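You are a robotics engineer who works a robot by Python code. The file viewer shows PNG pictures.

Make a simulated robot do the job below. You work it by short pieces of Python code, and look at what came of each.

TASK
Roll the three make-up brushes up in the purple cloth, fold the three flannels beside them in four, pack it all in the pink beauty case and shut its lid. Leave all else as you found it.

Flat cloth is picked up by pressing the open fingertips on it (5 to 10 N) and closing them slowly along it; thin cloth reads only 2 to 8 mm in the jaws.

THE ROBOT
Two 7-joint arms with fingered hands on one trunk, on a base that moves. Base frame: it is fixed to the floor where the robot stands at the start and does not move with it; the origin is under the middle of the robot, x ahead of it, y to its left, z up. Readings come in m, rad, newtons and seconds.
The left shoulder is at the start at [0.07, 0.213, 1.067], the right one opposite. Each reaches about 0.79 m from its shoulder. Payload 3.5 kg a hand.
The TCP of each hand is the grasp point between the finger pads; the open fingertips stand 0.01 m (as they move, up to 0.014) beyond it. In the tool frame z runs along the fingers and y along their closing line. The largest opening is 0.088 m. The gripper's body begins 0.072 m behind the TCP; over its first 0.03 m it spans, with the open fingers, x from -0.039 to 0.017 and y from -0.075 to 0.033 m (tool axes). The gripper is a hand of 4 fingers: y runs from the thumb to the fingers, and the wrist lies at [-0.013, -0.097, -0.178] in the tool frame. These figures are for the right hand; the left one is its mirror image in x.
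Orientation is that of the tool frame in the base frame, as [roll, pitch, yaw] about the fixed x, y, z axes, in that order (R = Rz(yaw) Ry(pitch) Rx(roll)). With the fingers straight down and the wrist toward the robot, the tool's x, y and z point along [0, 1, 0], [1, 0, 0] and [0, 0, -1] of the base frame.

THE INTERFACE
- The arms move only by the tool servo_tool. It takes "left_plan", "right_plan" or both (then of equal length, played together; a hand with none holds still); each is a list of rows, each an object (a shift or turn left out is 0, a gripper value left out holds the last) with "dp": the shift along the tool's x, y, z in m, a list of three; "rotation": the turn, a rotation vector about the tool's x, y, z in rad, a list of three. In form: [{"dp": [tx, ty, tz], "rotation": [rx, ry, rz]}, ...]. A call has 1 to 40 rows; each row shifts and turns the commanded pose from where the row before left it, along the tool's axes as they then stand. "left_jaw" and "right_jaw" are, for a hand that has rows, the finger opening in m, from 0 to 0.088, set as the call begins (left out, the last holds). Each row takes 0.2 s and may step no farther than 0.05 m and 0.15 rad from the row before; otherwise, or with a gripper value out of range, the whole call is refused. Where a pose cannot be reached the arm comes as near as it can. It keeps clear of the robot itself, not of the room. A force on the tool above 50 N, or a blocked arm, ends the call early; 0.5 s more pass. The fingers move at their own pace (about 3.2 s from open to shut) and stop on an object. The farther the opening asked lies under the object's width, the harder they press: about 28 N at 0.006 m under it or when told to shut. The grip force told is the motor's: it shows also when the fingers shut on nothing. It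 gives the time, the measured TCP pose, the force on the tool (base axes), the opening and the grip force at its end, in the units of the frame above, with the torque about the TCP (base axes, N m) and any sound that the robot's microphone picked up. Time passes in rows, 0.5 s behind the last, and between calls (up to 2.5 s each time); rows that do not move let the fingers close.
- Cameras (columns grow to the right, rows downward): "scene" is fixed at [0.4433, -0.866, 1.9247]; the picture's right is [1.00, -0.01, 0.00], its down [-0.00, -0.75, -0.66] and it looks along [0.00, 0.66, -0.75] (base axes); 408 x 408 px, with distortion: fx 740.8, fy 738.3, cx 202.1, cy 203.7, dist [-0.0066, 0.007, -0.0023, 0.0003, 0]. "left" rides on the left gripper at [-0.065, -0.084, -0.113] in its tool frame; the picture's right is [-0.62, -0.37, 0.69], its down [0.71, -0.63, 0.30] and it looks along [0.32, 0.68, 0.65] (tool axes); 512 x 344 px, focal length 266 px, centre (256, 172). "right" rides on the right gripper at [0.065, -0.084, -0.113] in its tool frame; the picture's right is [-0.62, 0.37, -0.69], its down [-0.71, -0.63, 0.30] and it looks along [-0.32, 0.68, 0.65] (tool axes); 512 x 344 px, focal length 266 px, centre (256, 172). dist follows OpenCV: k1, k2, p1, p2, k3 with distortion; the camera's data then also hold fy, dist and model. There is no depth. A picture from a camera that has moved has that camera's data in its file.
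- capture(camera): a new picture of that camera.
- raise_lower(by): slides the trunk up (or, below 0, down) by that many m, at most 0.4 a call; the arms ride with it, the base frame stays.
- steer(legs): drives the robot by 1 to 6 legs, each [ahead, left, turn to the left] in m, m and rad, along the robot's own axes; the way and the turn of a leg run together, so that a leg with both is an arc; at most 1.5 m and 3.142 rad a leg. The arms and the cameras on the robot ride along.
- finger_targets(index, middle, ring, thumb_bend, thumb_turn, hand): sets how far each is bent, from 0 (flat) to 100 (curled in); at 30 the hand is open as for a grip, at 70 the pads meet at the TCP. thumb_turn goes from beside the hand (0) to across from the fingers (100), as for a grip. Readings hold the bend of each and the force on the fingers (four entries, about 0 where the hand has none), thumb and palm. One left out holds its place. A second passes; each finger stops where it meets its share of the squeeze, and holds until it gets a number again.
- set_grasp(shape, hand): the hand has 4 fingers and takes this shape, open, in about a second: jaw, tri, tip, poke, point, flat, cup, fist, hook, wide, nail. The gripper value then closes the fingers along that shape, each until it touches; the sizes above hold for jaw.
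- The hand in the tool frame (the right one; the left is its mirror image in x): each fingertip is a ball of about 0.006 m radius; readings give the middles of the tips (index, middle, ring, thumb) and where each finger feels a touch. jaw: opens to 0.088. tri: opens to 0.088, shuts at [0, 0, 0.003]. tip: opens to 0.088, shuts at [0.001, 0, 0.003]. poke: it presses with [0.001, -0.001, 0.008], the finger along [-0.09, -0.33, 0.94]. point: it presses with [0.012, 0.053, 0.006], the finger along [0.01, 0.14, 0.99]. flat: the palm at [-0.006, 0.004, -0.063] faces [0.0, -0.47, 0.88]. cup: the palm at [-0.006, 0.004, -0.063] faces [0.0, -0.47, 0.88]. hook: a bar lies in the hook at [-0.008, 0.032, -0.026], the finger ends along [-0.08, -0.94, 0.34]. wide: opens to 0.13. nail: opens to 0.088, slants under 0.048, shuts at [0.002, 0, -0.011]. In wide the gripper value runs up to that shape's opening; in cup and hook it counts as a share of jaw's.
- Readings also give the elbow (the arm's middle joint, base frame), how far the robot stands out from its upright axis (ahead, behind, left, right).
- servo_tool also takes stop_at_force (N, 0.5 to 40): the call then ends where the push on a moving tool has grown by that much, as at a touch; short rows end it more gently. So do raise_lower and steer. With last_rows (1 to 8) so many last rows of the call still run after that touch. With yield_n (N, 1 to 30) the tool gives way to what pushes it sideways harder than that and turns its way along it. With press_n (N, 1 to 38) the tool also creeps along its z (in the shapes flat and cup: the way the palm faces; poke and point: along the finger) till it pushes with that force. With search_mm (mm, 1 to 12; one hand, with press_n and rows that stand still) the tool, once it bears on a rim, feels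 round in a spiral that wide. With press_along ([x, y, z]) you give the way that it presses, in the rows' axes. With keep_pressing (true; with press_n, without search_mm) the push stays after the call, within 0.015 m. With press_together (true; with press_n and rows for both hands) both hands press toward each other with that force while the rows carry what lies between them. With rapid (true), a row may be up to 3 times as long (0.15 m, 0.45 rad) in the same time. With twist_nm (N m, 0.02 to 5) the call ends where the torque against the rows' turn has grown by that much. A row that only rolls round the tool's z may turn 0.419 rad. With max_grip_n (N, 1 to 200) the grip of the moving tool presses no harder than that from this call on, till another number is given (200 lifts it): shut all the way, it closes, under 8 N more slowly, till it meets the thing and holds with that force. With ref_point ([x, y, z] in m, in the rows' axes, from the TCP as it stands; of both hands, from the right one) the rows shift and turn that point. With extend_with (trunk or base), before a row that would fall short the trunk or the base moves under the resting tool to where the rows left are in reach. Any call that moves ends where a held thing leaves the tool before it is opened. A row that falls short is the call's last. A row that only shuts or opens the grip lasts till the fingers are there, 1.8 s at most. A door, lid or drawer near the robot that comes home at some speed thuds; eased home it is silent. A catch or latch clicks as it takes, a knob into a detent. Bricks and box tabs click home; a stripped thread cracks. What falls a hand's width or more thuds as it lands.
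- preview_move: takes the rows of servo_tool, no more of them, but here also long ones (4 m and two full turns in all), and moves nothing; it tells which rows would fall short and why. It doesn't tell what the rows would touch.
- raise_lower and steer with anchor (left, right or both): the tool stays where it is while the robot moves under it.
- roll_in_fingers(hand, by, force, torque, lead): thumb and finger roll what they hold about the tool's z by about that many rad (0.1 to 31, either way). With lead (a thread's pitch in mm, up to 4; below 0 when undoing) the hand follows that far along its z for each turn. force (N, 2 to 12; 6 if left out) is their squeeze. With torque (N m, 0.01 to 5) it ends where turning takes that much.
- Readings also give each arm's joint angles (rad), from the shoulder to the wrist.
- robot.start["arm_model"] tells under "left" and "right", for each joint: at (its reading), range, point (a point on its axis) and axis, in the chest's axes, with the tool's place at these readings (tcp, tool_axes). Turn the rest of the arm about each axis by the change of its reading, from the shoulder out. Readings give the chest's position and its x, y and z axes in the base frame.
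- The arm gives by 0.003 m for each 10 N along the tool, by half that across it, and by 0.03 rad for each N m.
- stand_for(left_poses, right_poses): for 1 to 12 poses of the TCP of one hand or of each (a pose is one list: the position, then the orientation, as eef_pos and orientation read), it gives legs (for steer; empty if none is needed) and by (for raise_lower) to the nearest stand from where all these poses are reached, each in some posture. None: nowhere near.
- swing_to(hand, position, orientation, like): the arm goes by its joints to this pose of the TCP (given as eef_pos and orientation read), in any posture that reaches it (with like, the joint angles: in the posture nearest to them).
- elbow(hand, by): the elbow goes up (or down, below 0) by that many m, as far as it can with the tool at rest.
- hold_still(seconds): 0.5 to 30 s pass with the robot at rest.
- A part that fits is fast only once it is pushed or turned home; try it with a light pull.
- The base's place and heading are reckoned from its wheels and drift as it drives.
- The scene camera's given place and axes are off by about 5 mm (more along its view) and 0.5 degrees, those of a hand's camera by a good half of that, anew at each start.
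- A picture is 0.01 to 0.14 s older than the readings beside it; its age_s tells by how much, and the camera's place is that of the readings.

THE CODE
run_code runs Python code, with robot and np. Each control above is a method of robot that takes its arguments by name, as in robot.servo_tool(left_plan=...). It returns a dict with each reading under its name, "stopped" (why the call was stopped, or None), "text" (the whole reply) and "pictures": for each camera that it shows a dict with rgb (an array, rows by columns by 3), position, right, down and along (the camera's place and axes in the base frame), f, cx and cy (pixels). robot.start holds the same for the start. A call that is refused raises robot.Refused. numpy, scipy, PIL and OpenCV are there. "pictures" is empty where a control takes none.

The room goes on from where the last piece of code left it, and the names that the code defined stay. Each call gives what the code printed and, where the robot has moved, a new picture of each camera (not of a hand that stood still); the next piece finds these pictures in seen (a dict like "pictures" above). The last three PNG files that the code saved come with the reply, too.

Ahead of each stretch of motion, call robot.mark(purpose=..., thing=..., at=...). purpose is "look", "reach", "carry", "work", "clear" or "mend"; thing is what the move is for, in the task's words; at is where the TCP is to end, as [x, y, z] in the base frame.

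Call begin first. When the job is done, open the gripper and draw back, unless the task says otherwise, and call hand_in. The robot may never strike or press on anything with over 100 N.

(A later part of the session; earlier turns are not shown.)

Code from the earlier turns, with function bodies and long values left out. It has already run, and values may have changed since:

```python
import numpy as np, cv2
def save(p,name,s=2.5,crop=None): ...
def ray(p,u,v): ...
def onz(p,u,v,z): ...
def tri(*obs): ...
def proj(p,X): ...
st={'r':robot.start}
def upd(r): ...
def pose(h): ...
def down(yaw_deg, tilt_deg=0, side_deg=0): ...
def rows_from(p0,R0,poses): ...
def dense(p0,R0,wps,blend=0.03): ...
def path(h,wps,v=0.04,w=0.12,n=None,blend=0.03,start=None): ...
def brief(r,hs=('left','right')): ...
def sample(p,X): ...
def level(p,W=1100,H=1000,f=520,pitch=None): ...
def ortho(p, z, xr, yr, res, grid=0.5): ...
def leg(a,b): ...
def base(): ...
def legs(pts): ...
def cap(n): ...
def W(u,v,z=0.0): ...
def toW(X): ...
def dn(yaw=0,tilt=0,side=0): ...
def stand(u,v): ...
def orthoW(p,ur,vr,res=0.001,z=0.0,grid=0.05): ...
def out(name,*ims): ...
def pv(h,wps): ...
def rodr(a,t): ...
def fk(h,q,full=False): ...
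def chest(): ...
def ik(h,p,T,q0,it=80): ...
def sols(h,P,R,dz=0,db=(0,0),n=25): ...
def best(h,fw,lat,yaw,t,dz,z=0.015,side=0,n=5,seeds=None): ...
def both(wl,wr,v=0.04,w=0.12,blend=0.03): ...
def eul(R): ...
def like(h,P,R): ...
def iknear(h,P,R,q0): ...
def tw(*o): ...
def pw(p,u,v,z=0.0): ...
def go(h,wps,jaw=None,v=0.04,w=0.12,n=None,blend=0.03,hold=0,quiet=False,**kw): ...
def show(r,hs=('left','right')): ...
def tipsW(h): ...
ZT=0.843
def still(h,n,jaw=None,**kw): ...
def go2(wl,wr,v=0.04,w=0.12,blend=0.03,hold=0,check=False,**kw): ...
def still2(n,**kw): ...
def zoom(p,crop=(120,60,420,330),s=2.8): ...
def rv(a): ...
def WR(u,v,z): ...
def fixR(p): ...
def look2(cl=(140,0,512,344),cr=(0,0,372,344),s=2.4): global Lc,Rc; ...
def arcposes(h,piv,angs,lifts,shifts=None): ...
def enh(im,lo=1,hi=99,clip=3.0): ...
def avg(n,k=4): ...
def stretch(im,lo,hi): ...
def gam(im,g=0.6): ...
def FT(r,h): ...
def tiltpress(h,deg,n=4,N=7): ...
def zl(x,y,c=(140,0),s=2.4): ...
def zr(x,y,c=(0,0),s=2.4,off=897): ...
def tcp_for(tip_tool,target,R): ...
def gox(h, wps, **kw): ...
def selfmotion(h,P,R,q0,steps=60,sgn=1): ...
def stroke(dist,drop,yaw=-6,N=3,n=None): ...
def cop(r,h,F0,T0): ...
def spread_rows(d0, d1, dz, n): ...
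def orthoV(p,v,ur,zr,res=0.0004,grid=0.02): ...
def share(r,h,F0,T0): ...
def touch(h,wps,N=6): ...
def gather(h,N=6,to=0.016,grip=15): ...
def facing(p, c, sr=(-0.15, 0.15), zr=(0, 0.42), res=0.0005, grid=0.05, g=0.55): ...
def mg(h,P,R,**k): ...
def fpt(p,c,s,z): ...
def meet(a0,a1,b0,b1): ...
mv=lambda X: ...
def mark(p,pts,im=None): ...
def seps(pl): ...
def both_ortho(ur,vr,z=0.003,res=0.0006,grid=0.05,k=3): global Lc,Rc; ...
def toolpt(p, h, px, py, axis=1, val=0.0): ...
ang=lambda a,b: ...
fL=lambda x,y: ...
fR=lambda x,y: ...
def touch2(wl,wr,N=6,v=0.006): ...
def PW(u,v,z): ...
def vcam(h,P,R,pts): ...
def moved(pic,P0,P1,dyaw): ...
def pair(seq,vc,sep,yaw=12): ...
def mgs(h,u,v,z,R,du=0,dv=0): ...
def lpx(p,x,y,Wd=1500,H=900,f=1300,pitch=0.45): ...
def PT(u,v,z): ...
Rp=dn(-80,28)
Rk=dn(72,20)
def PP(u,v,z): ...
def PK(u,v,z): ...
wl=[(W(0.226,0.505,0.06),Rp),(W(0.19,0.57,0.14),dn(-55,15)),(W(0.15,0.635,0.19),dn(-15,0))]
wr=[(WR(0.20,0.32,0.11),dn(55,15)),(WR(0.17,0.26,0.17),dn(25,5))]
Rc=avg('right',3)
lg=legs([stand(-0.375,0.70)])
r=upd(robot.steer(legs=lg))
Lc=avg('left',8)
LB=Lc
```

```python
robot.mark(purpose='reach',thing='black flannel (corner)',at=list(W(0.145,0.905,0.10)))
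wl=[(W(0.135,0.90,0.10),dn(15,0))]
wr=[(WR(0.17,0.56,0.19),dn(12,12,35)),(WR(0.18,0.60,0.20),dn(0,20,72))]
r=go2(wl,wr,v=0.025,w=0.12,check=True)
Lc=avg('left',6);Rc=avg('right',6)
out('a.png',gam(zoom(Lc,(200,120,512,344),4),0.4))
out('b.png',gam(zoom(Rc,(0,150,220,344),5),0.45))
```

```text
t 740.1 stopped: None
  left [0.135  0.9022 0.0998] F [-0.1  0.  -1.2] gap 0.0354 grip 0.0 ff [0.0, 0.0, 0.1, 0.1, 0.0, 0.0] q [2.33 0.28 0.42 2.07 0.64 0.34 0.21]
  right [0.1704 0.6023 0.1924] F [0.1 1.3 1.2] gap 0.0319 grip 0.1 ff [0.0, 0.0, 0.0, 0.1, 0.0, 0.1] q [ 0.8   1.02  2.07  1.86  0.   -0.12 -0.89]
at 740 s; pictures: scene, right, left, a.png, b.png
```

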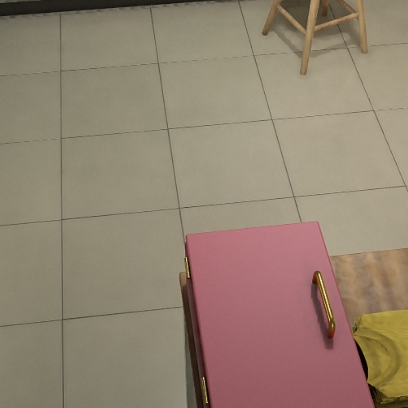

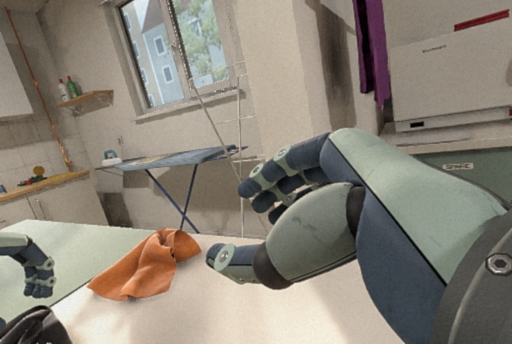

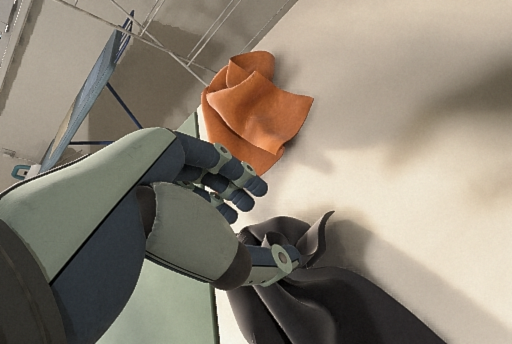

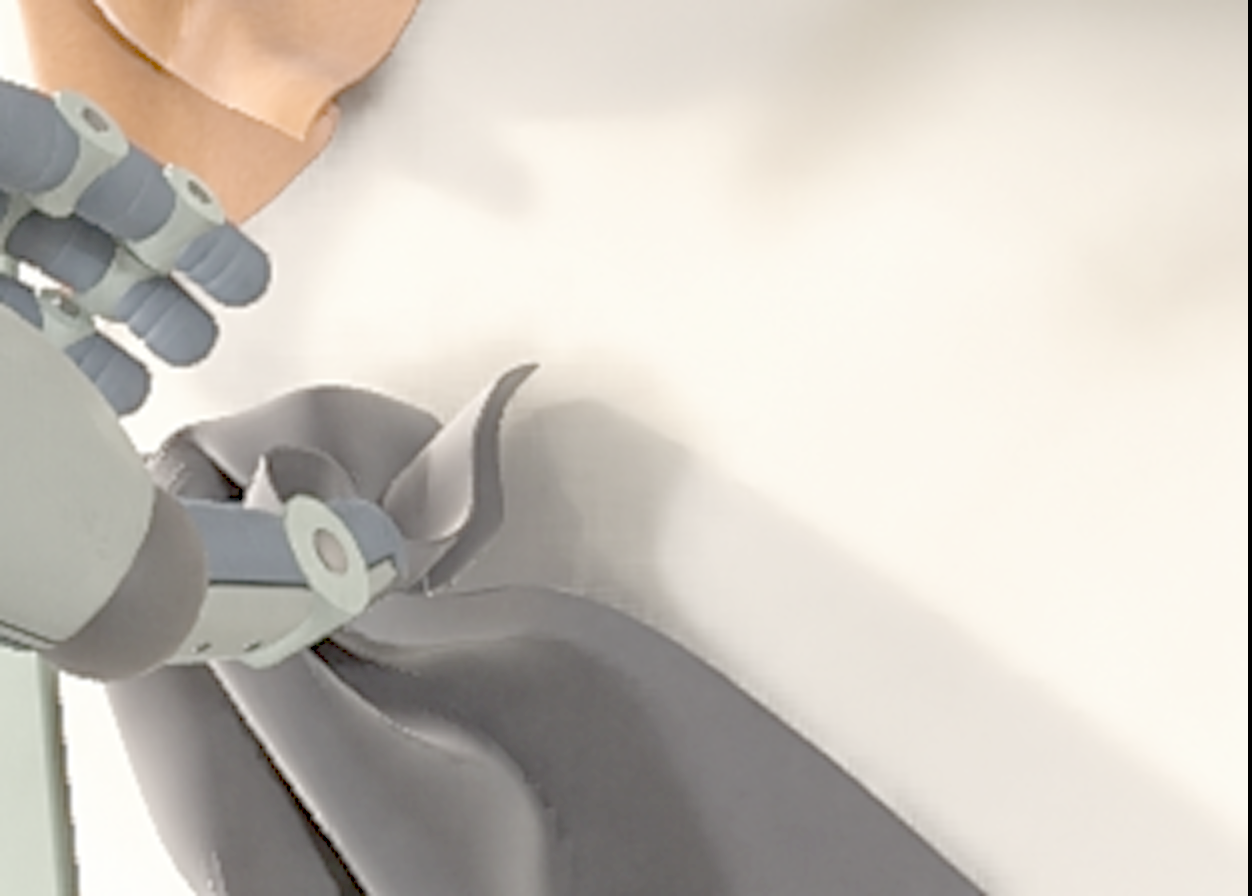

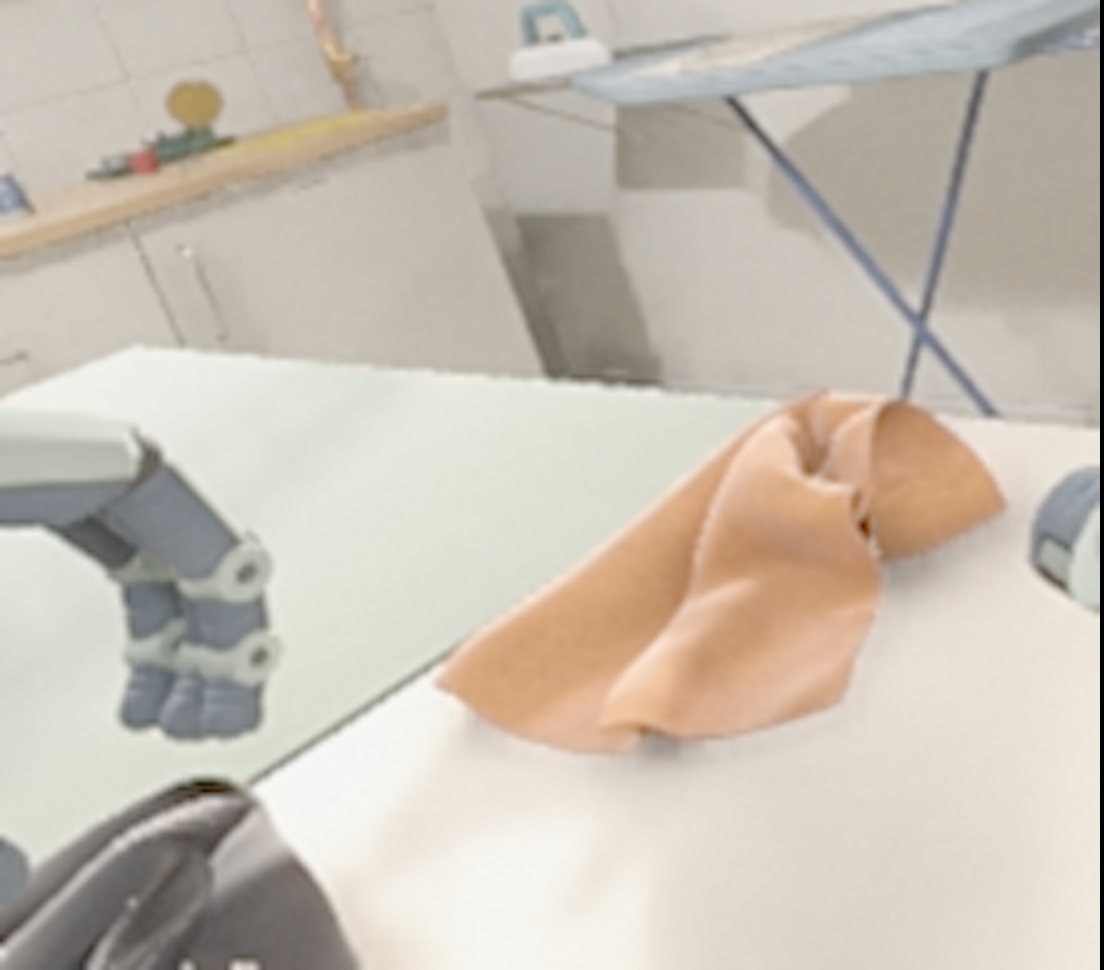

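```python
LO=Lc;RO_pic=Rc
print('tip',tw((LB,280+575/6,225+127/6),(Lc,200+540/4,120+364/4)))
print('bend',tw((LB,280+645/6,225+335/6),(Lc,200+468/4,120+520/4)))
print('S top',tw((LB,280+370/6,225+347/6),(Lc,200+263/4,120+455/4)))
out('a.png',gam(zoom(Lc,(285,195,355,280),12),0.45),gam(zoom(LB,(345,235,405,305),14),0.45))
```

```text
tip (array([ 0.1674,  0.9025, -0.002 ]), [0.0011, 0.0011])
bend (array([0.1331, 0.9183, 0.0244]), [0.0001, 0.0001])
S top (array([0.1532, 0.9412, 0.0538]), [0.001, 0.001])
at 740 s; pictures: a.png
```

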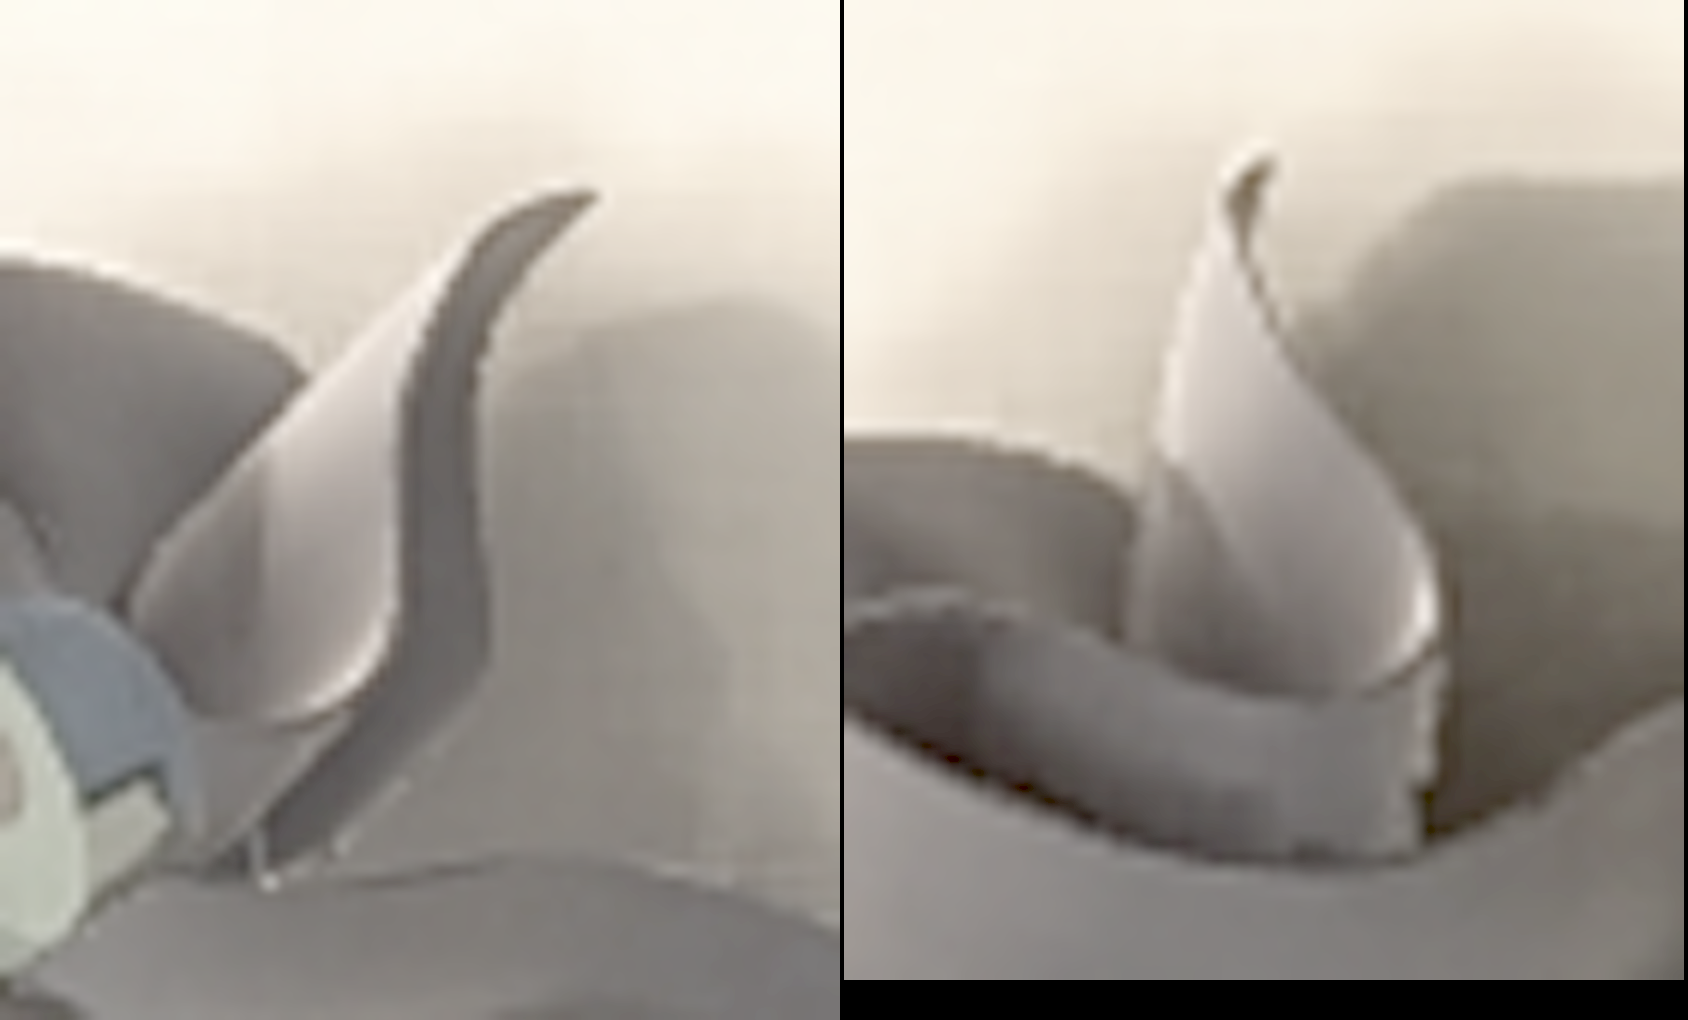

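```python
Rg=dn(38,0.3)
print(mg('left',W(0.156,0.9075,0.01),Rg))
robot.mark(purpose='reach',thing='black flannel (corner)',at=list(W(0.156,0.9075,0.009)))
r=go('left',[(W(0.155,0.906,0.045),Rg),(W(0.156,0.9075,0.022),Rg)],v=0.02,jaw=0.028,blend=0.01)
Lc=avg('left',3);a=gam(zoom(Lc,(180,130,380,330),4.5),0.45)
r=go('left',[(W(0.156,0.9075,0.005),Rg)],v=0.005,stop_at_force=2)
Lc=avg('left',3);out('a.png',a,gam(zoom(Lc,(180,130,380,330),4.5),0.45))
```

```text
(0.24, array([ 2.06, -0.16,  0.18,  1.78,  0.57,  0.17,  0.84]))
t 741.7 stopped: None
  left [0.1552 0.9075 0.0213] F [-0.5 -0.  -1. ] gap 0.0294 grip 0.2 ff [0.1, 0.0, 0.0, 0.0, 0.0, 0.0] q [2.03 0.09 0.44 1.79 0.85 0.26 0.67]
t 743.3 stopped: stopped in row 5 (left hand): the force on the tool changed by as much as was asked; the commanded pose now lies on the row's line, as far along as the tool got
  left [0.1566 0.9074 0.0095] F [-0.3  0.3 -0.4] gap 0.0294 grip 0.1 ff [0.0, 0.0, 0.1, 0.0, 0.0, 0.0] q [1.99 0.07 0.44 1.76 0.85 0.27 0.69]
at 743 s; pictures: scene, left, a.png
```

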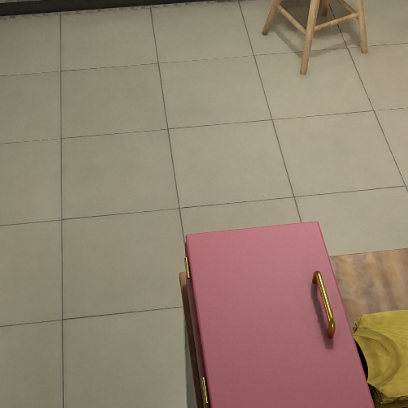

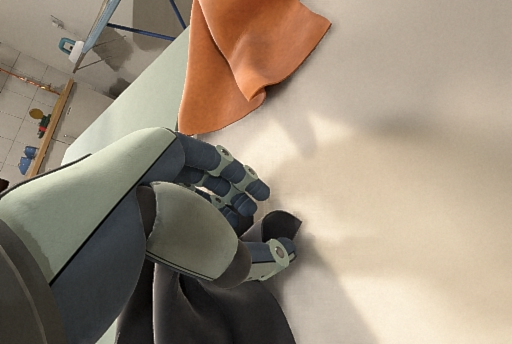

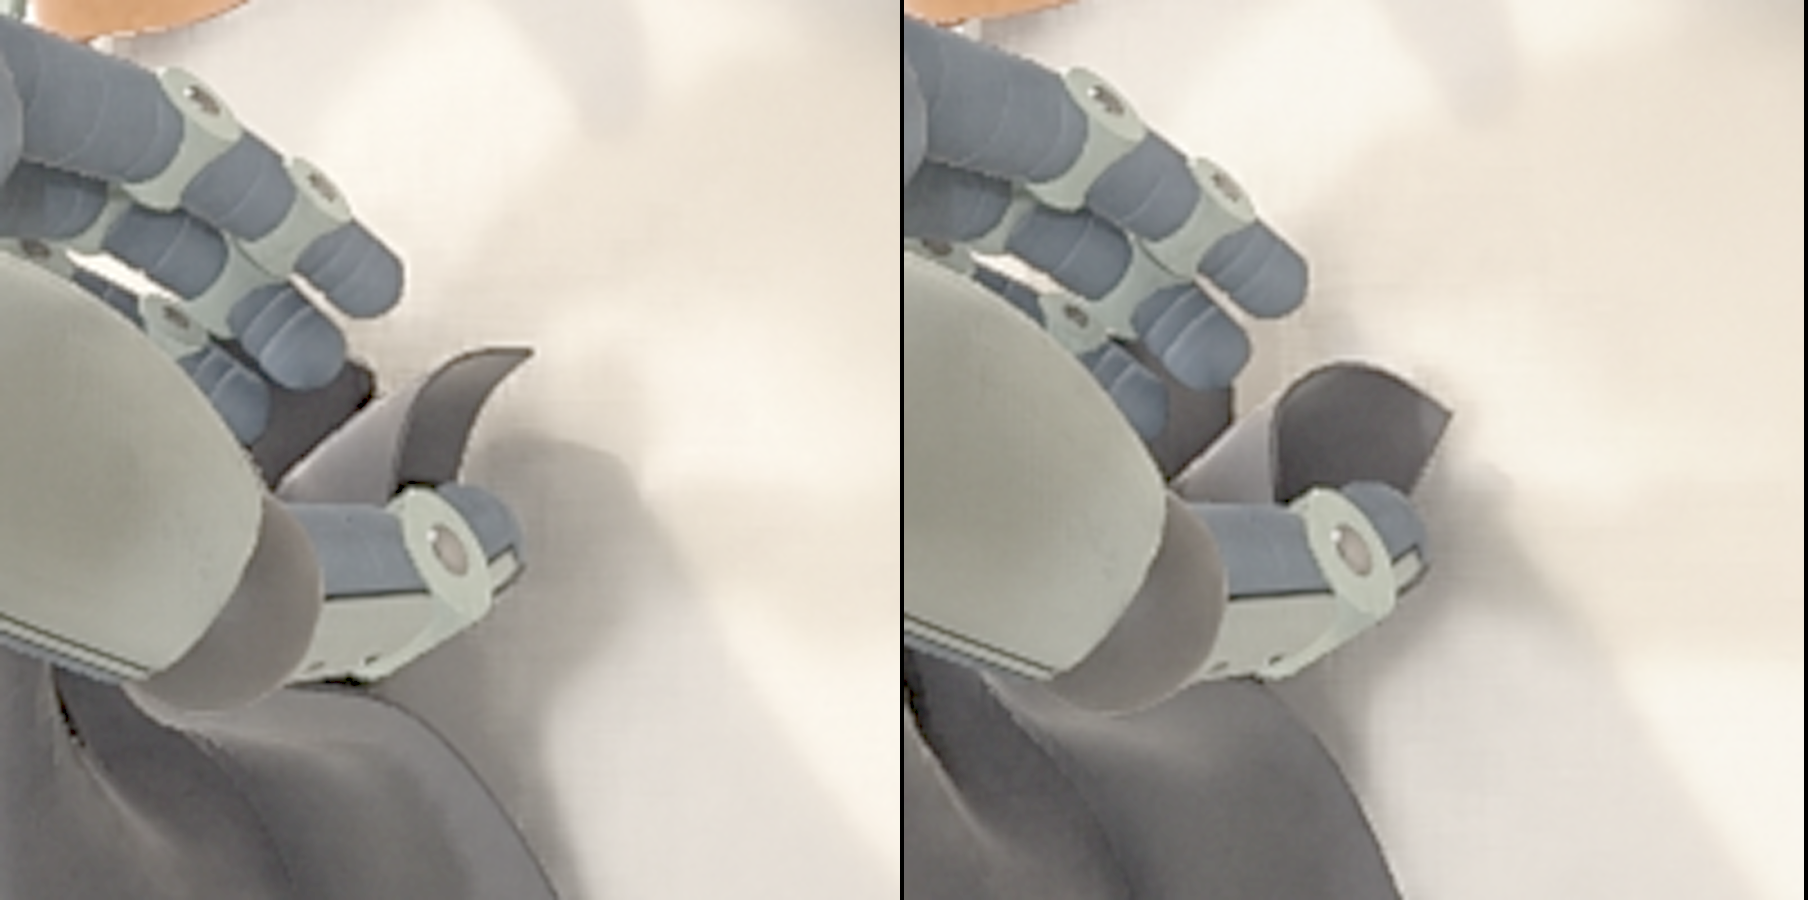

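```python
r=still('left',7,jaw=0,max_grip_n=13)
Lc=avg('left',2);a=gam(zoom(Lc,(180,130,380,330),4.5),0.45)
robot.mark(purpose='work',thing='black flannel (lift by a corner to spread it)',at=list(W(0.16,0.90,0.07)))
r=go('left',[(W(0.157,0.906,0.04),Rg),(W(0.16,0.895,0.085),dn(33,5))],v=0.02)
Lc=avg('left',2);out('a.png',a,gam(zoom(Lc,(180,130,380,330),4.5),0.45))
```

```text
t 747.2 stopped: None
  left [0.1565 0.9073 0.0098] F [-0.1 -0.1 -0.4] gap 0.0 grip 13.3 ff [0.0, 0.0, 0.0, 0.1, 0.0, 0.0] q [1.99 0.07 0.44 1.76 0.85 0.27 0.69]
t 748.9 stopped: None
  left [0.1604 0.896  0.0843] F [-0.6 -0.  -1.4] gap 0.0 grip 13.3 ff [0.0, 0.1, 0.0, 0.0, 0.0, 0.0] q [2.2  0.07 0.47 1.91 0.88 0.27 0.65]
at 749 s; pictures: scene, left, a.png
```

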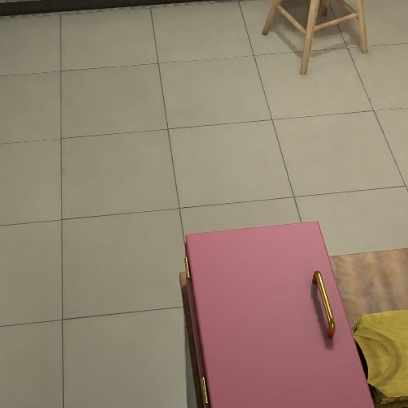

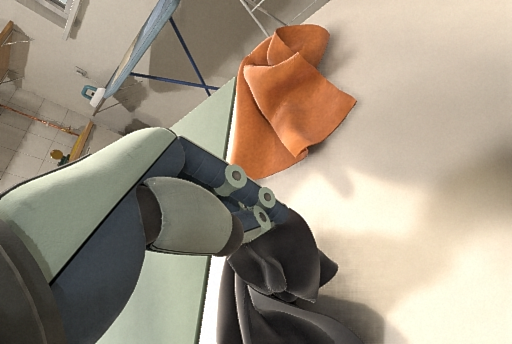

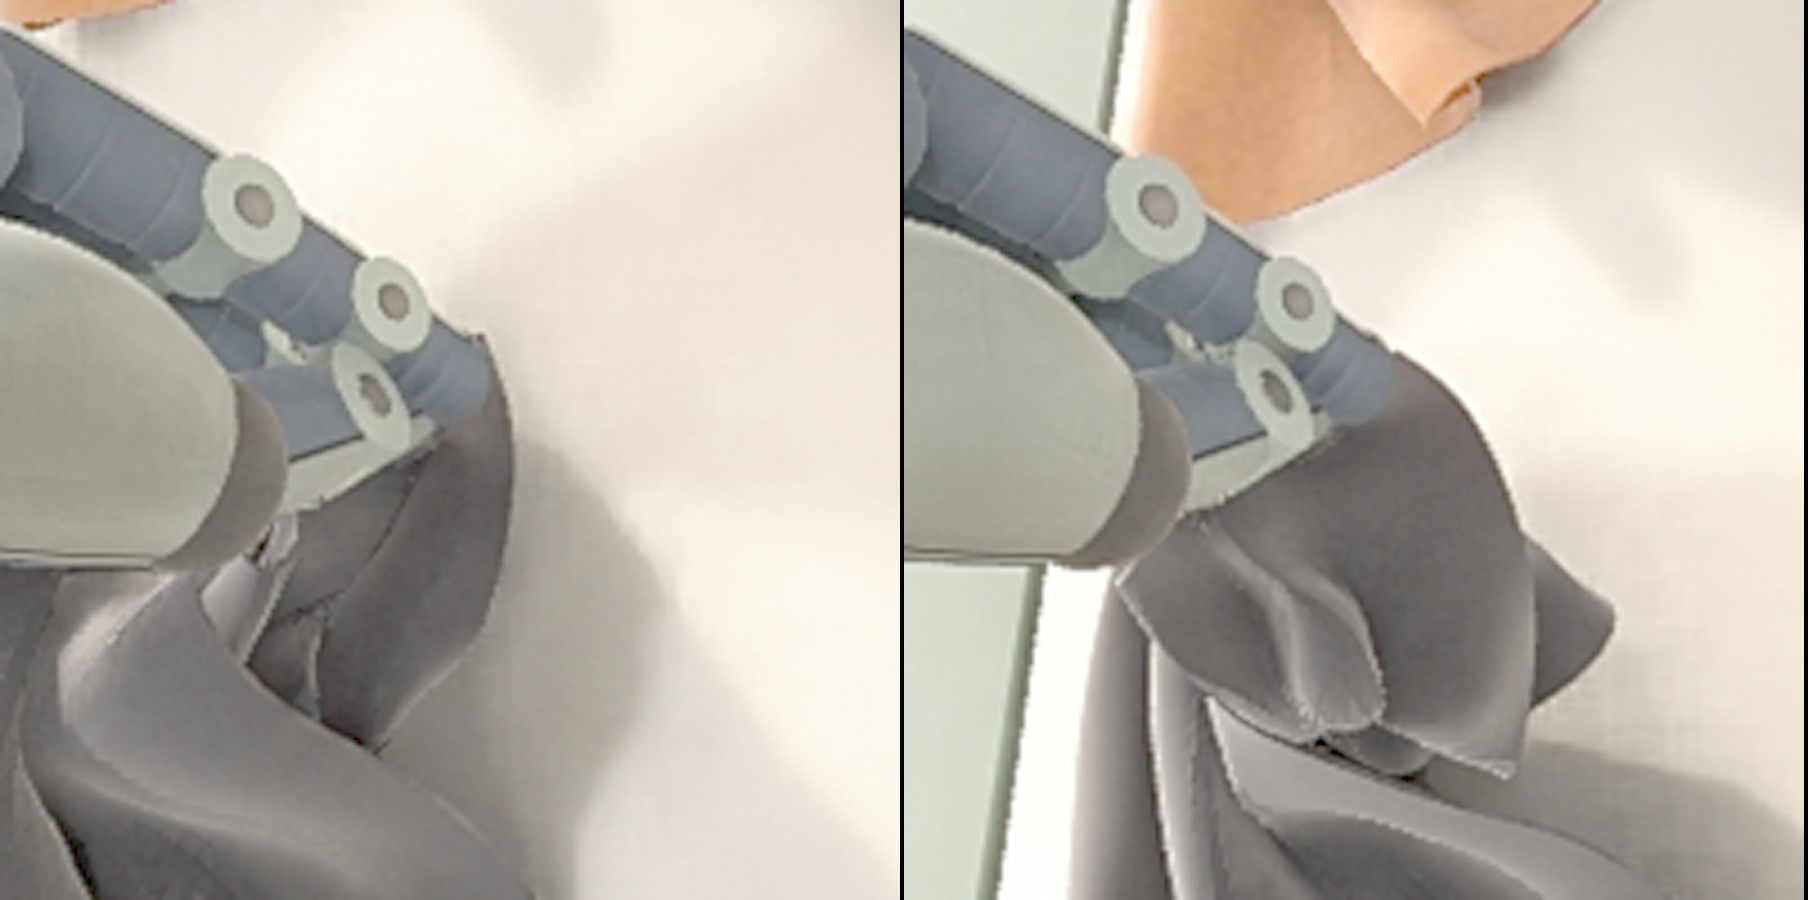

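```python
robot.mark(purpose='work',thing='black flannel (lift by a corner to spread it)',at=list(W(0.25,0.81,0.43)))
wl=[(W(0.16,0.87,0.22),dn(18,22)),(W(0.19,0.83,0.36),dn(3,45)),(W(0.25,0.81,0.43),dn(-5,58))]
print(robot.preview_move(left_plan=path('left',wl,v=0.025))['text'][:100])
r=go('left',wl,v=0.025,w=0.11,blend=0.05,hold=3)
Lc=avg('left',2);Rc=avg('right',4)
out('a.png',facing(Rc,(0.25,0.81),(-0.17,0.17),(-0.02,0.48),0.0005,g=0.4),gam(zoom(Rc,(20,0,260,300),3.3),0.4))
```

```text
every row is in reach
left fingertips at the last pose, as now bent (base frame): [[0.669, -1.234, 1
t 753.0 stopped: None
  left [0.2511 0.812  0.4307] F [-0.3  0.5 -1.7] gap 0.0 grip 13.5 ff [0.0, 0.1, 0.1, 0.0, 0.1, 0.0] q [ 2.74  0.21  0.48  1.97  0.37  0.84 -0.11]
right of picture = [ 0.85 -0.53] view [0.53 0.85]
at 754 s; pictures: scene, left, a.png
```

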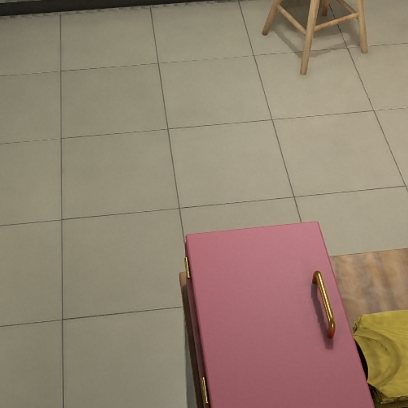

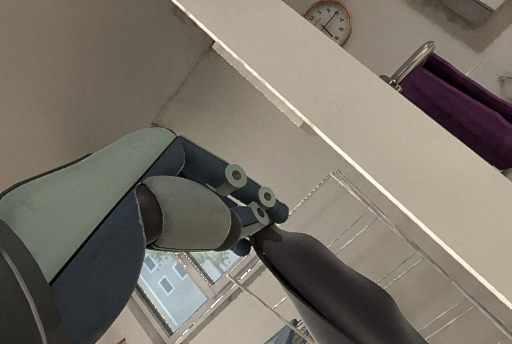

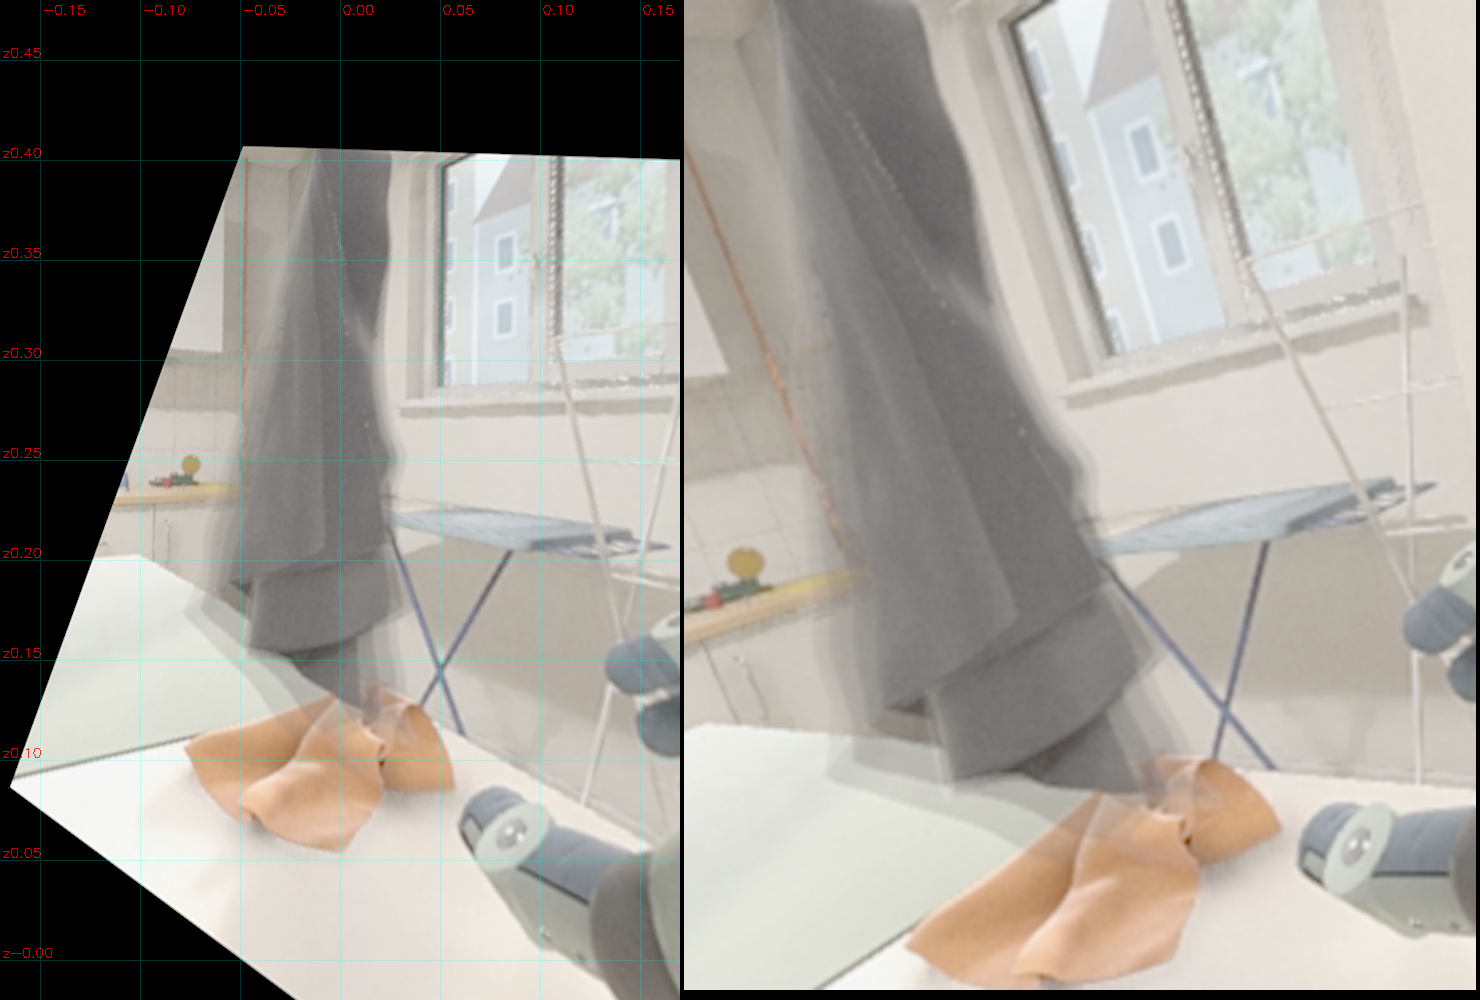

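```python
Rc=avg('right',6)
out('a.png',facing(Rc,(0.25,0.81),(-0.12,0.12),(0.06,0.42),0.00035,0.02,g=0.4),np.clip(zoom(Rc,(20,0,200,270),4.2).astype(float)*3.0,0,255).astype(np.uint8))
```

```text
right of picture = [ 0.85 -0.53] view [0.53 0.85]
at 757 s; pictures: a.png
```

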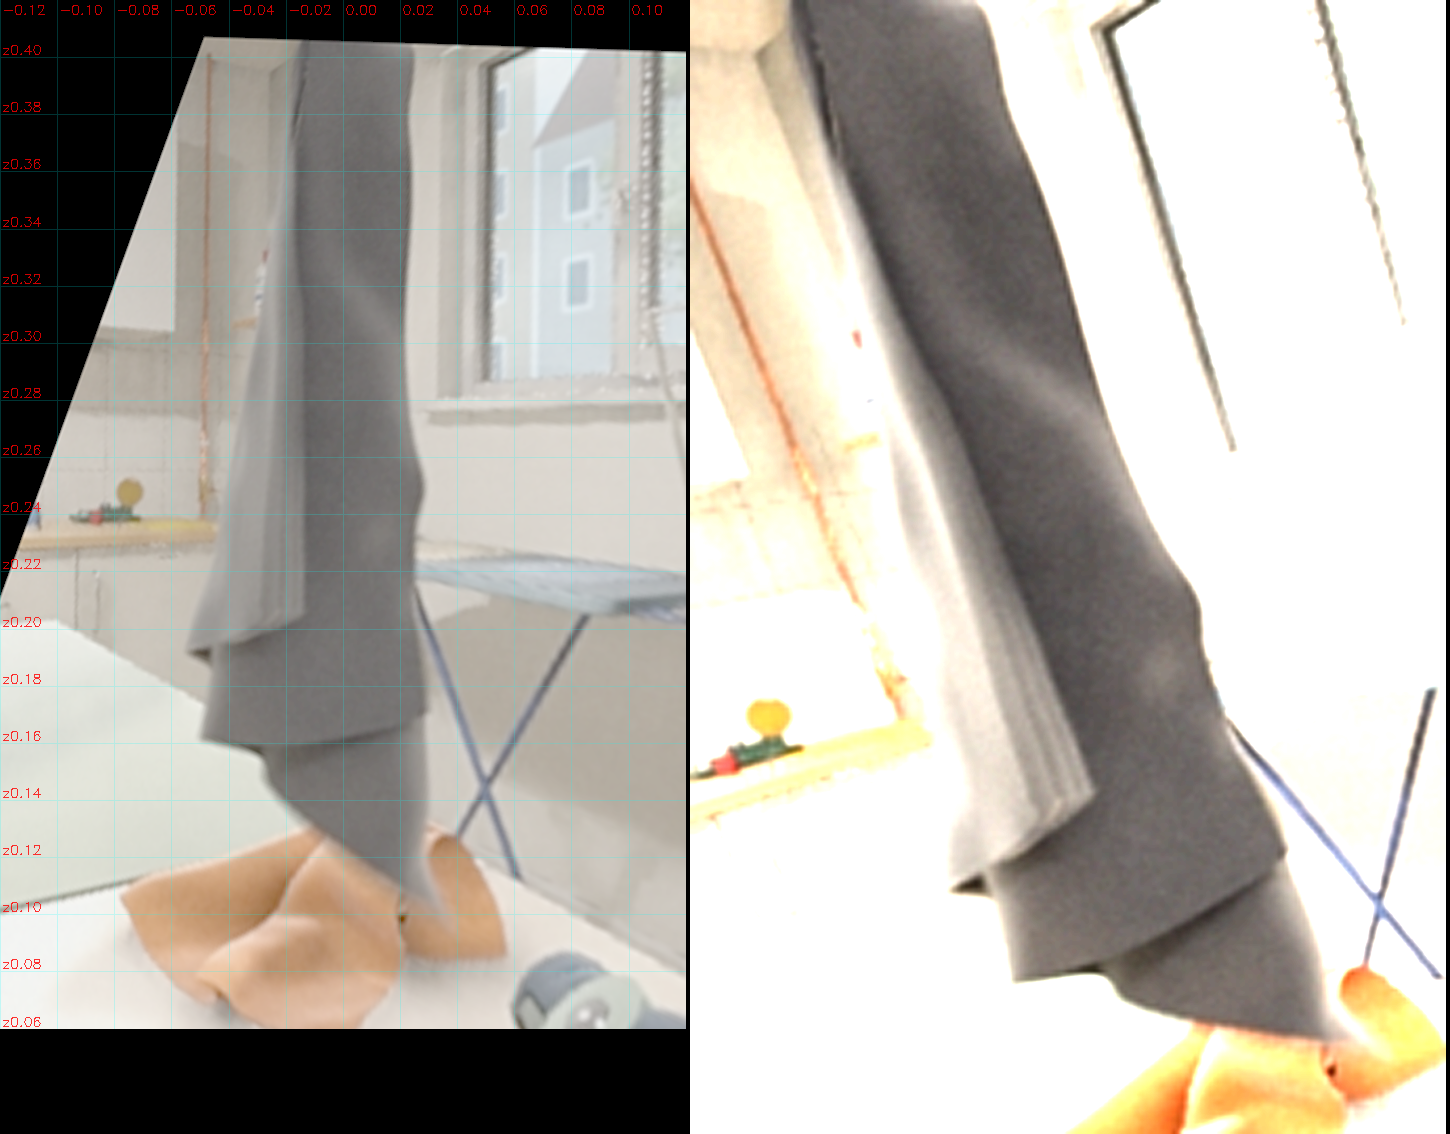

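```python
import inspect
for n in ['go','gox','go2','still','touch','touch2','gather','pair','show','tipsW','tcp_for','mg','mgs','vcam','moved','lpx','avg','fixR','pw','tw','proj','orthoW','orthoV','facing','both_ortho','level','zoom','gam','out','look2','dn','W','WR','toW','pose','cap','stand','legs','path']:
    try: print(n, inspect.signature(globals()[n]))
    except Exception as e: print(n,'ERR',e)
show()
Rc=avg('right',4)
out('a.png', gam(Rc['rgb'],0.45))
```

```text
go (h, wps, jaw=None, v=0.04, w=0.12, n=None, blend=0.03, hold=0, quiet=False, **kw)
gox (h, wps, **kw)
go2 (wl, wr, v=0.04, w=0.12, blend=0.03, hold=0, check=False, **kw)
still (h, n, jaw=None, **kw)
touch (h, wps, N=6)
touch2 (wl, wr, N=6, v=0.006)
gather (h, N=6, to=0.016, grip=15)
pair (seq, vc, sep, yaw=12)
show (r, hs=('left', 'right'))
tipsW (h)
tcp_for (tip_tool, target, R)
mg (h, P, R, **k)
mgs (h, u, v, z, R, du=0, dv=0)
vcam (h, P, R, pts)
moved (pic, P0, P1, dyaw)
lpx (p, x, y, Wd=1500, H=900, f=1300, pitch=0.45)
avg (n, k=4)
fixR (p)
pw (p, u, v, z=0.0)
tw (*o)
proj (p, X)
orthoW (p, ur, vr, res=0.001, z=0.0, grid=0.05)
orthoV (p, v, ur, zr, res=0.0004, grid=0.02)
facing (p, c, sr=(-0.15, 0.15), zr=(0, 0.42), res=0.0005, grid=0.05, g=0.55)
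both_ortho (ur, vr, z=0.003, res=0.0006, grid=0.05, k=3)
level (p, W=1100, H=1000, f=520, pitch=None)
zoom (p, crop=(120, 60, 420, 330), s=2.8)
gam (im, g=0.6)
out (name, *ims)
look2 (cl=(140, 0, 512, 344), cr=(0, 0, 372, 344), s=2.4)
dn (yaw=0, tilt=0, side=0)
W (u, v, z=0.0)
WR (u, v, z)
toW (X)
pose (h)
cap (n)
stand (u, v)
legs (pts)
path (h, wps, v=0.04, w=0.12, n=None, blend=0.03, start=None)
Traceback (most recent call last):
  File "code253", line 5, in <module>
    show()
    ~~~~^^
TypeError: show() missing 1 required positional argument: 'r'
at 757 s; pictures: none, as the robot has not moved
```

```python
show(st['r'])
Rc=avg('right',4); Lc=avg('left',4)
print(type(Rc['rgb']),Rc['rgb'].shape)
a=zoom(Rc,(0,0,372,344),2.4)
print(type(a))
out('a.png', gam(a,0.45))
f=facing(Rc,(0.25,0.81),(-0.15,0.15),(0.05,0.46),0.0005,0.05,0.45)
out('b.png',f)
out('c.png', gam(zoom(Lc,(0,0,512,344),2.4),0.5))
```

```text
t 753.0 stopped: None
  left [0.2511 0.812  0.4307] F [-0.3  0.5 -1.7] gap 0.0 grip 13.5 ff [0.0, 0.1, 0.1, 0.0, 0.1, 0.0] q [ 2.74  0.21  0.48  1.97  0.37  0.84 -0.11]
  right [0.1707 0.6025 0.1926] F [-0.1  1.3  1.4] gap 0.0319 grip 0.0 ff [0.0, 0.1, 0.0, 0.0, 0.1, 0.0] q [ 0.8   1.02  2.07  1.86  0.01 -0.12 -0.88]
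<class 'numpy.ndarray'> (344, 512, 3)
<class 'numpy.ndarray'>
right of picture = [ 0.85 -0.53] view [0.53 0.85]
at 759 s; pictures: a.png, b.png, c.png
```

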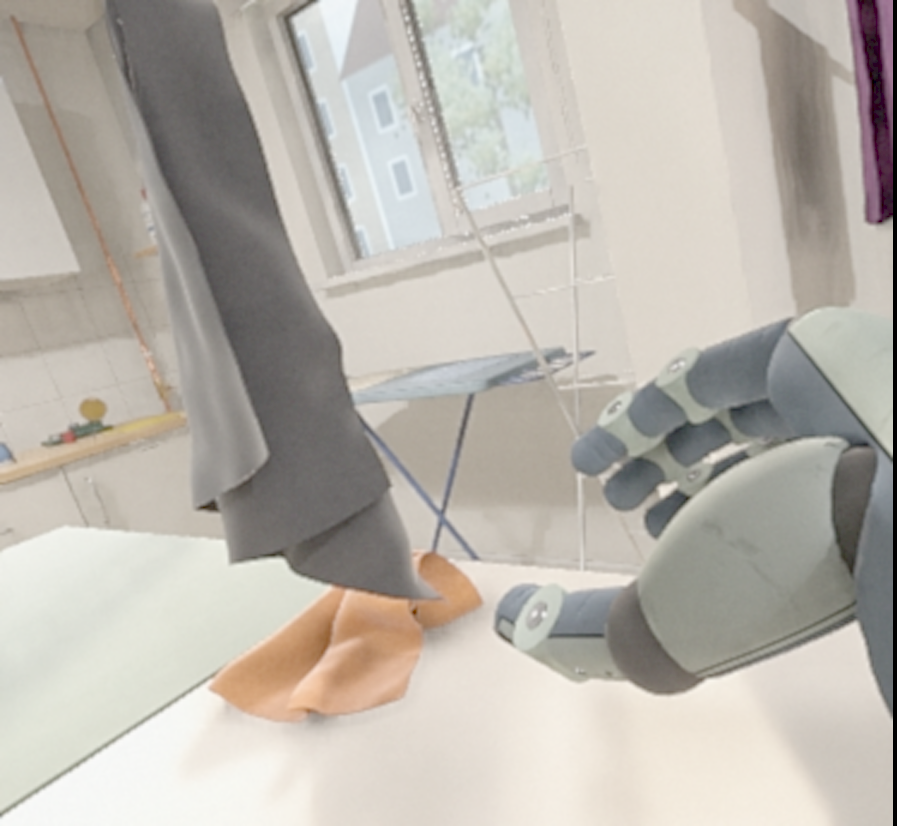

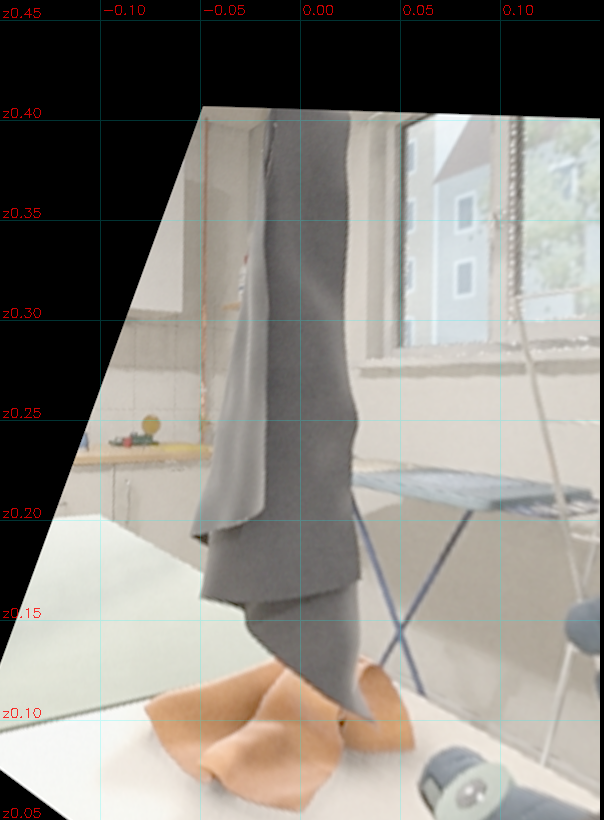

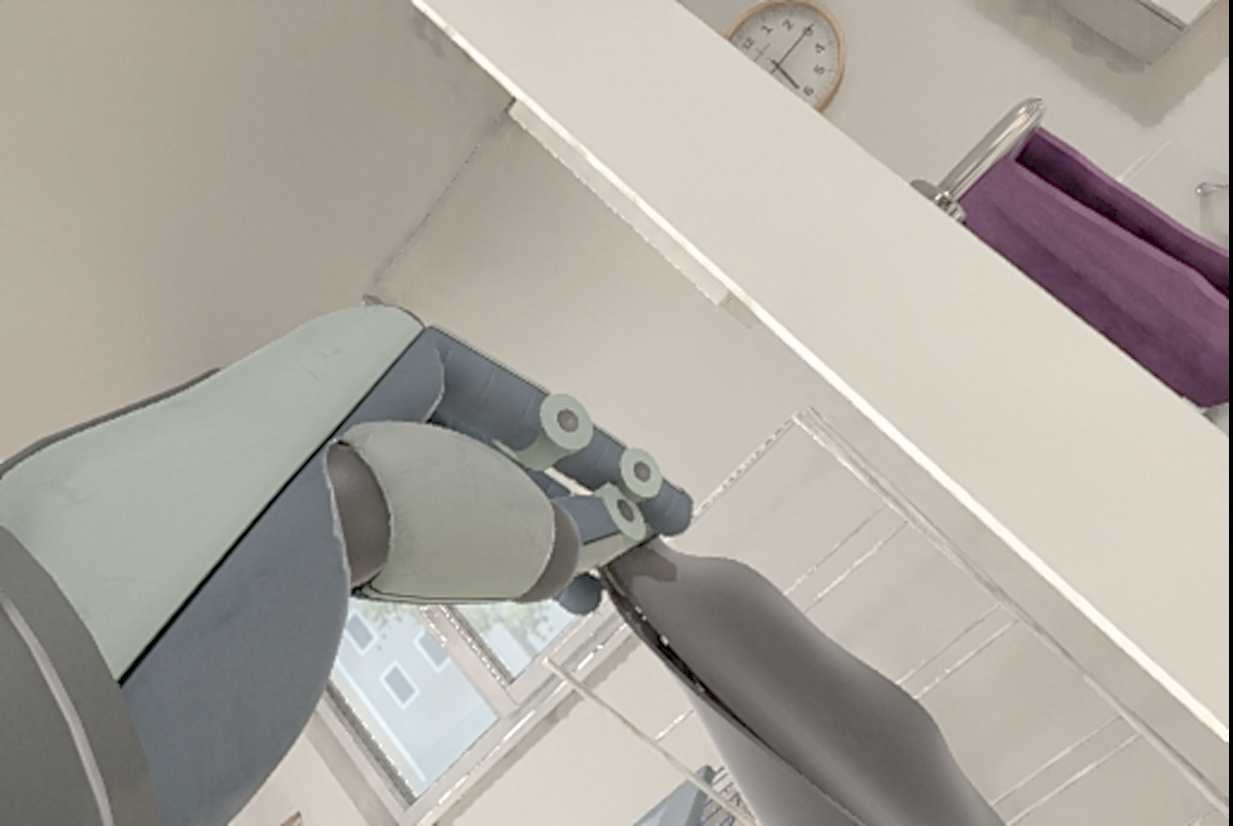

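```python
def axW(R):
    M=R.as_matrix()
    return np.round(np.array([toW(W(0,0,0)+M[:,i]) for i in range(3)]),2)
for a in [(-50,0,72),(0,20,72),(-5,58,0),(-10,30,38),(12,52,0),(-90,0,72),(-70,0,72)]:
    print(a, axW(dn(*a)).tolist())
print(toW(Rc['position']), toW(Lc['position']))
print(base())
```

```text
(-50, 0, 72) [[0.24, 0.2, 0.95], [0.64, -0.77, -0.0], [0.73, 0.61, -0.31]]
(0, 20, 72) [[-0.33, 0.31, 0.89], [0.94, 0.0, 0.34], [0.11, 0.95, -0.29]]
(-5, 58, 0) [[0.09, 1.0, -0.0], [0.53, -0.05, 0.85], [0.84, -0.07, -0.53]]
(-10, 30, 38) [[-0.17, 0.83, 0.53], [0.85, -0.15, 0.5], [0.49, 0.54, -0.68]]
(12, 52, 0) [[-0.21, 0.98, -0.0], [0.6, 0.13, 0.79], [0.77, 0.16, -0.62]]
(-90, 0, 72) [[0.31, 0.0, 0.95], [0.0, -1.0, -0.0], [0.95, 0.0, -0.31]]
(-70, 0, 72) [[0.29, 0.11, 0.95], [0.34, -0.94, -0.0], [0.89, 0.33, -0.31]]
[0.0675 0.5149 0.2628] [0.1053 0.7596 0.4185]
[ 1.2752 -1.0564 -3.015 ]
at 759 s; pictures: none, as the robot has not moved
```

```python
R1=Rc; P1=pose('left')[0]
tgt=W(0.25,0.80,0.43)
robot.mark(purpose='carry',thing='black flannel',at=[float(x) for x in tgt])
r=go('left',[(tgt,dn(-45,58))],v=0.02,w=0.07,hold=10)
Rc=avg('right',4); Lc=avg('left',4)
out('a.png', gam(zoom(Rc,(0,0,372,344),2.4),0.45), facing(Rc,(0.25,0.80),(-0.15,0.15),(0.05,0.46),0.0005,0.05,0.45))
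out('c.png', gam(zoom(Lc,(0,0,512,344),2.0),0.5))
```

```text
t 763.8 stopped: None
  left [0.2496 0.8001 0.4294] F [ 0.1  0.4 -2. ] gap 0.0 grip 12.6 ff [0.1, 0.0, 0.0, 0.0, 0.0, 0.0] q [ 2.54  0.47  0.18  1.66 -0.83  0.16 -0.81]
right of picture = [ 0.84 -0.54] view [0.54 0.84]
at 764 s; pictures: scene, left, a.png, c.png
```

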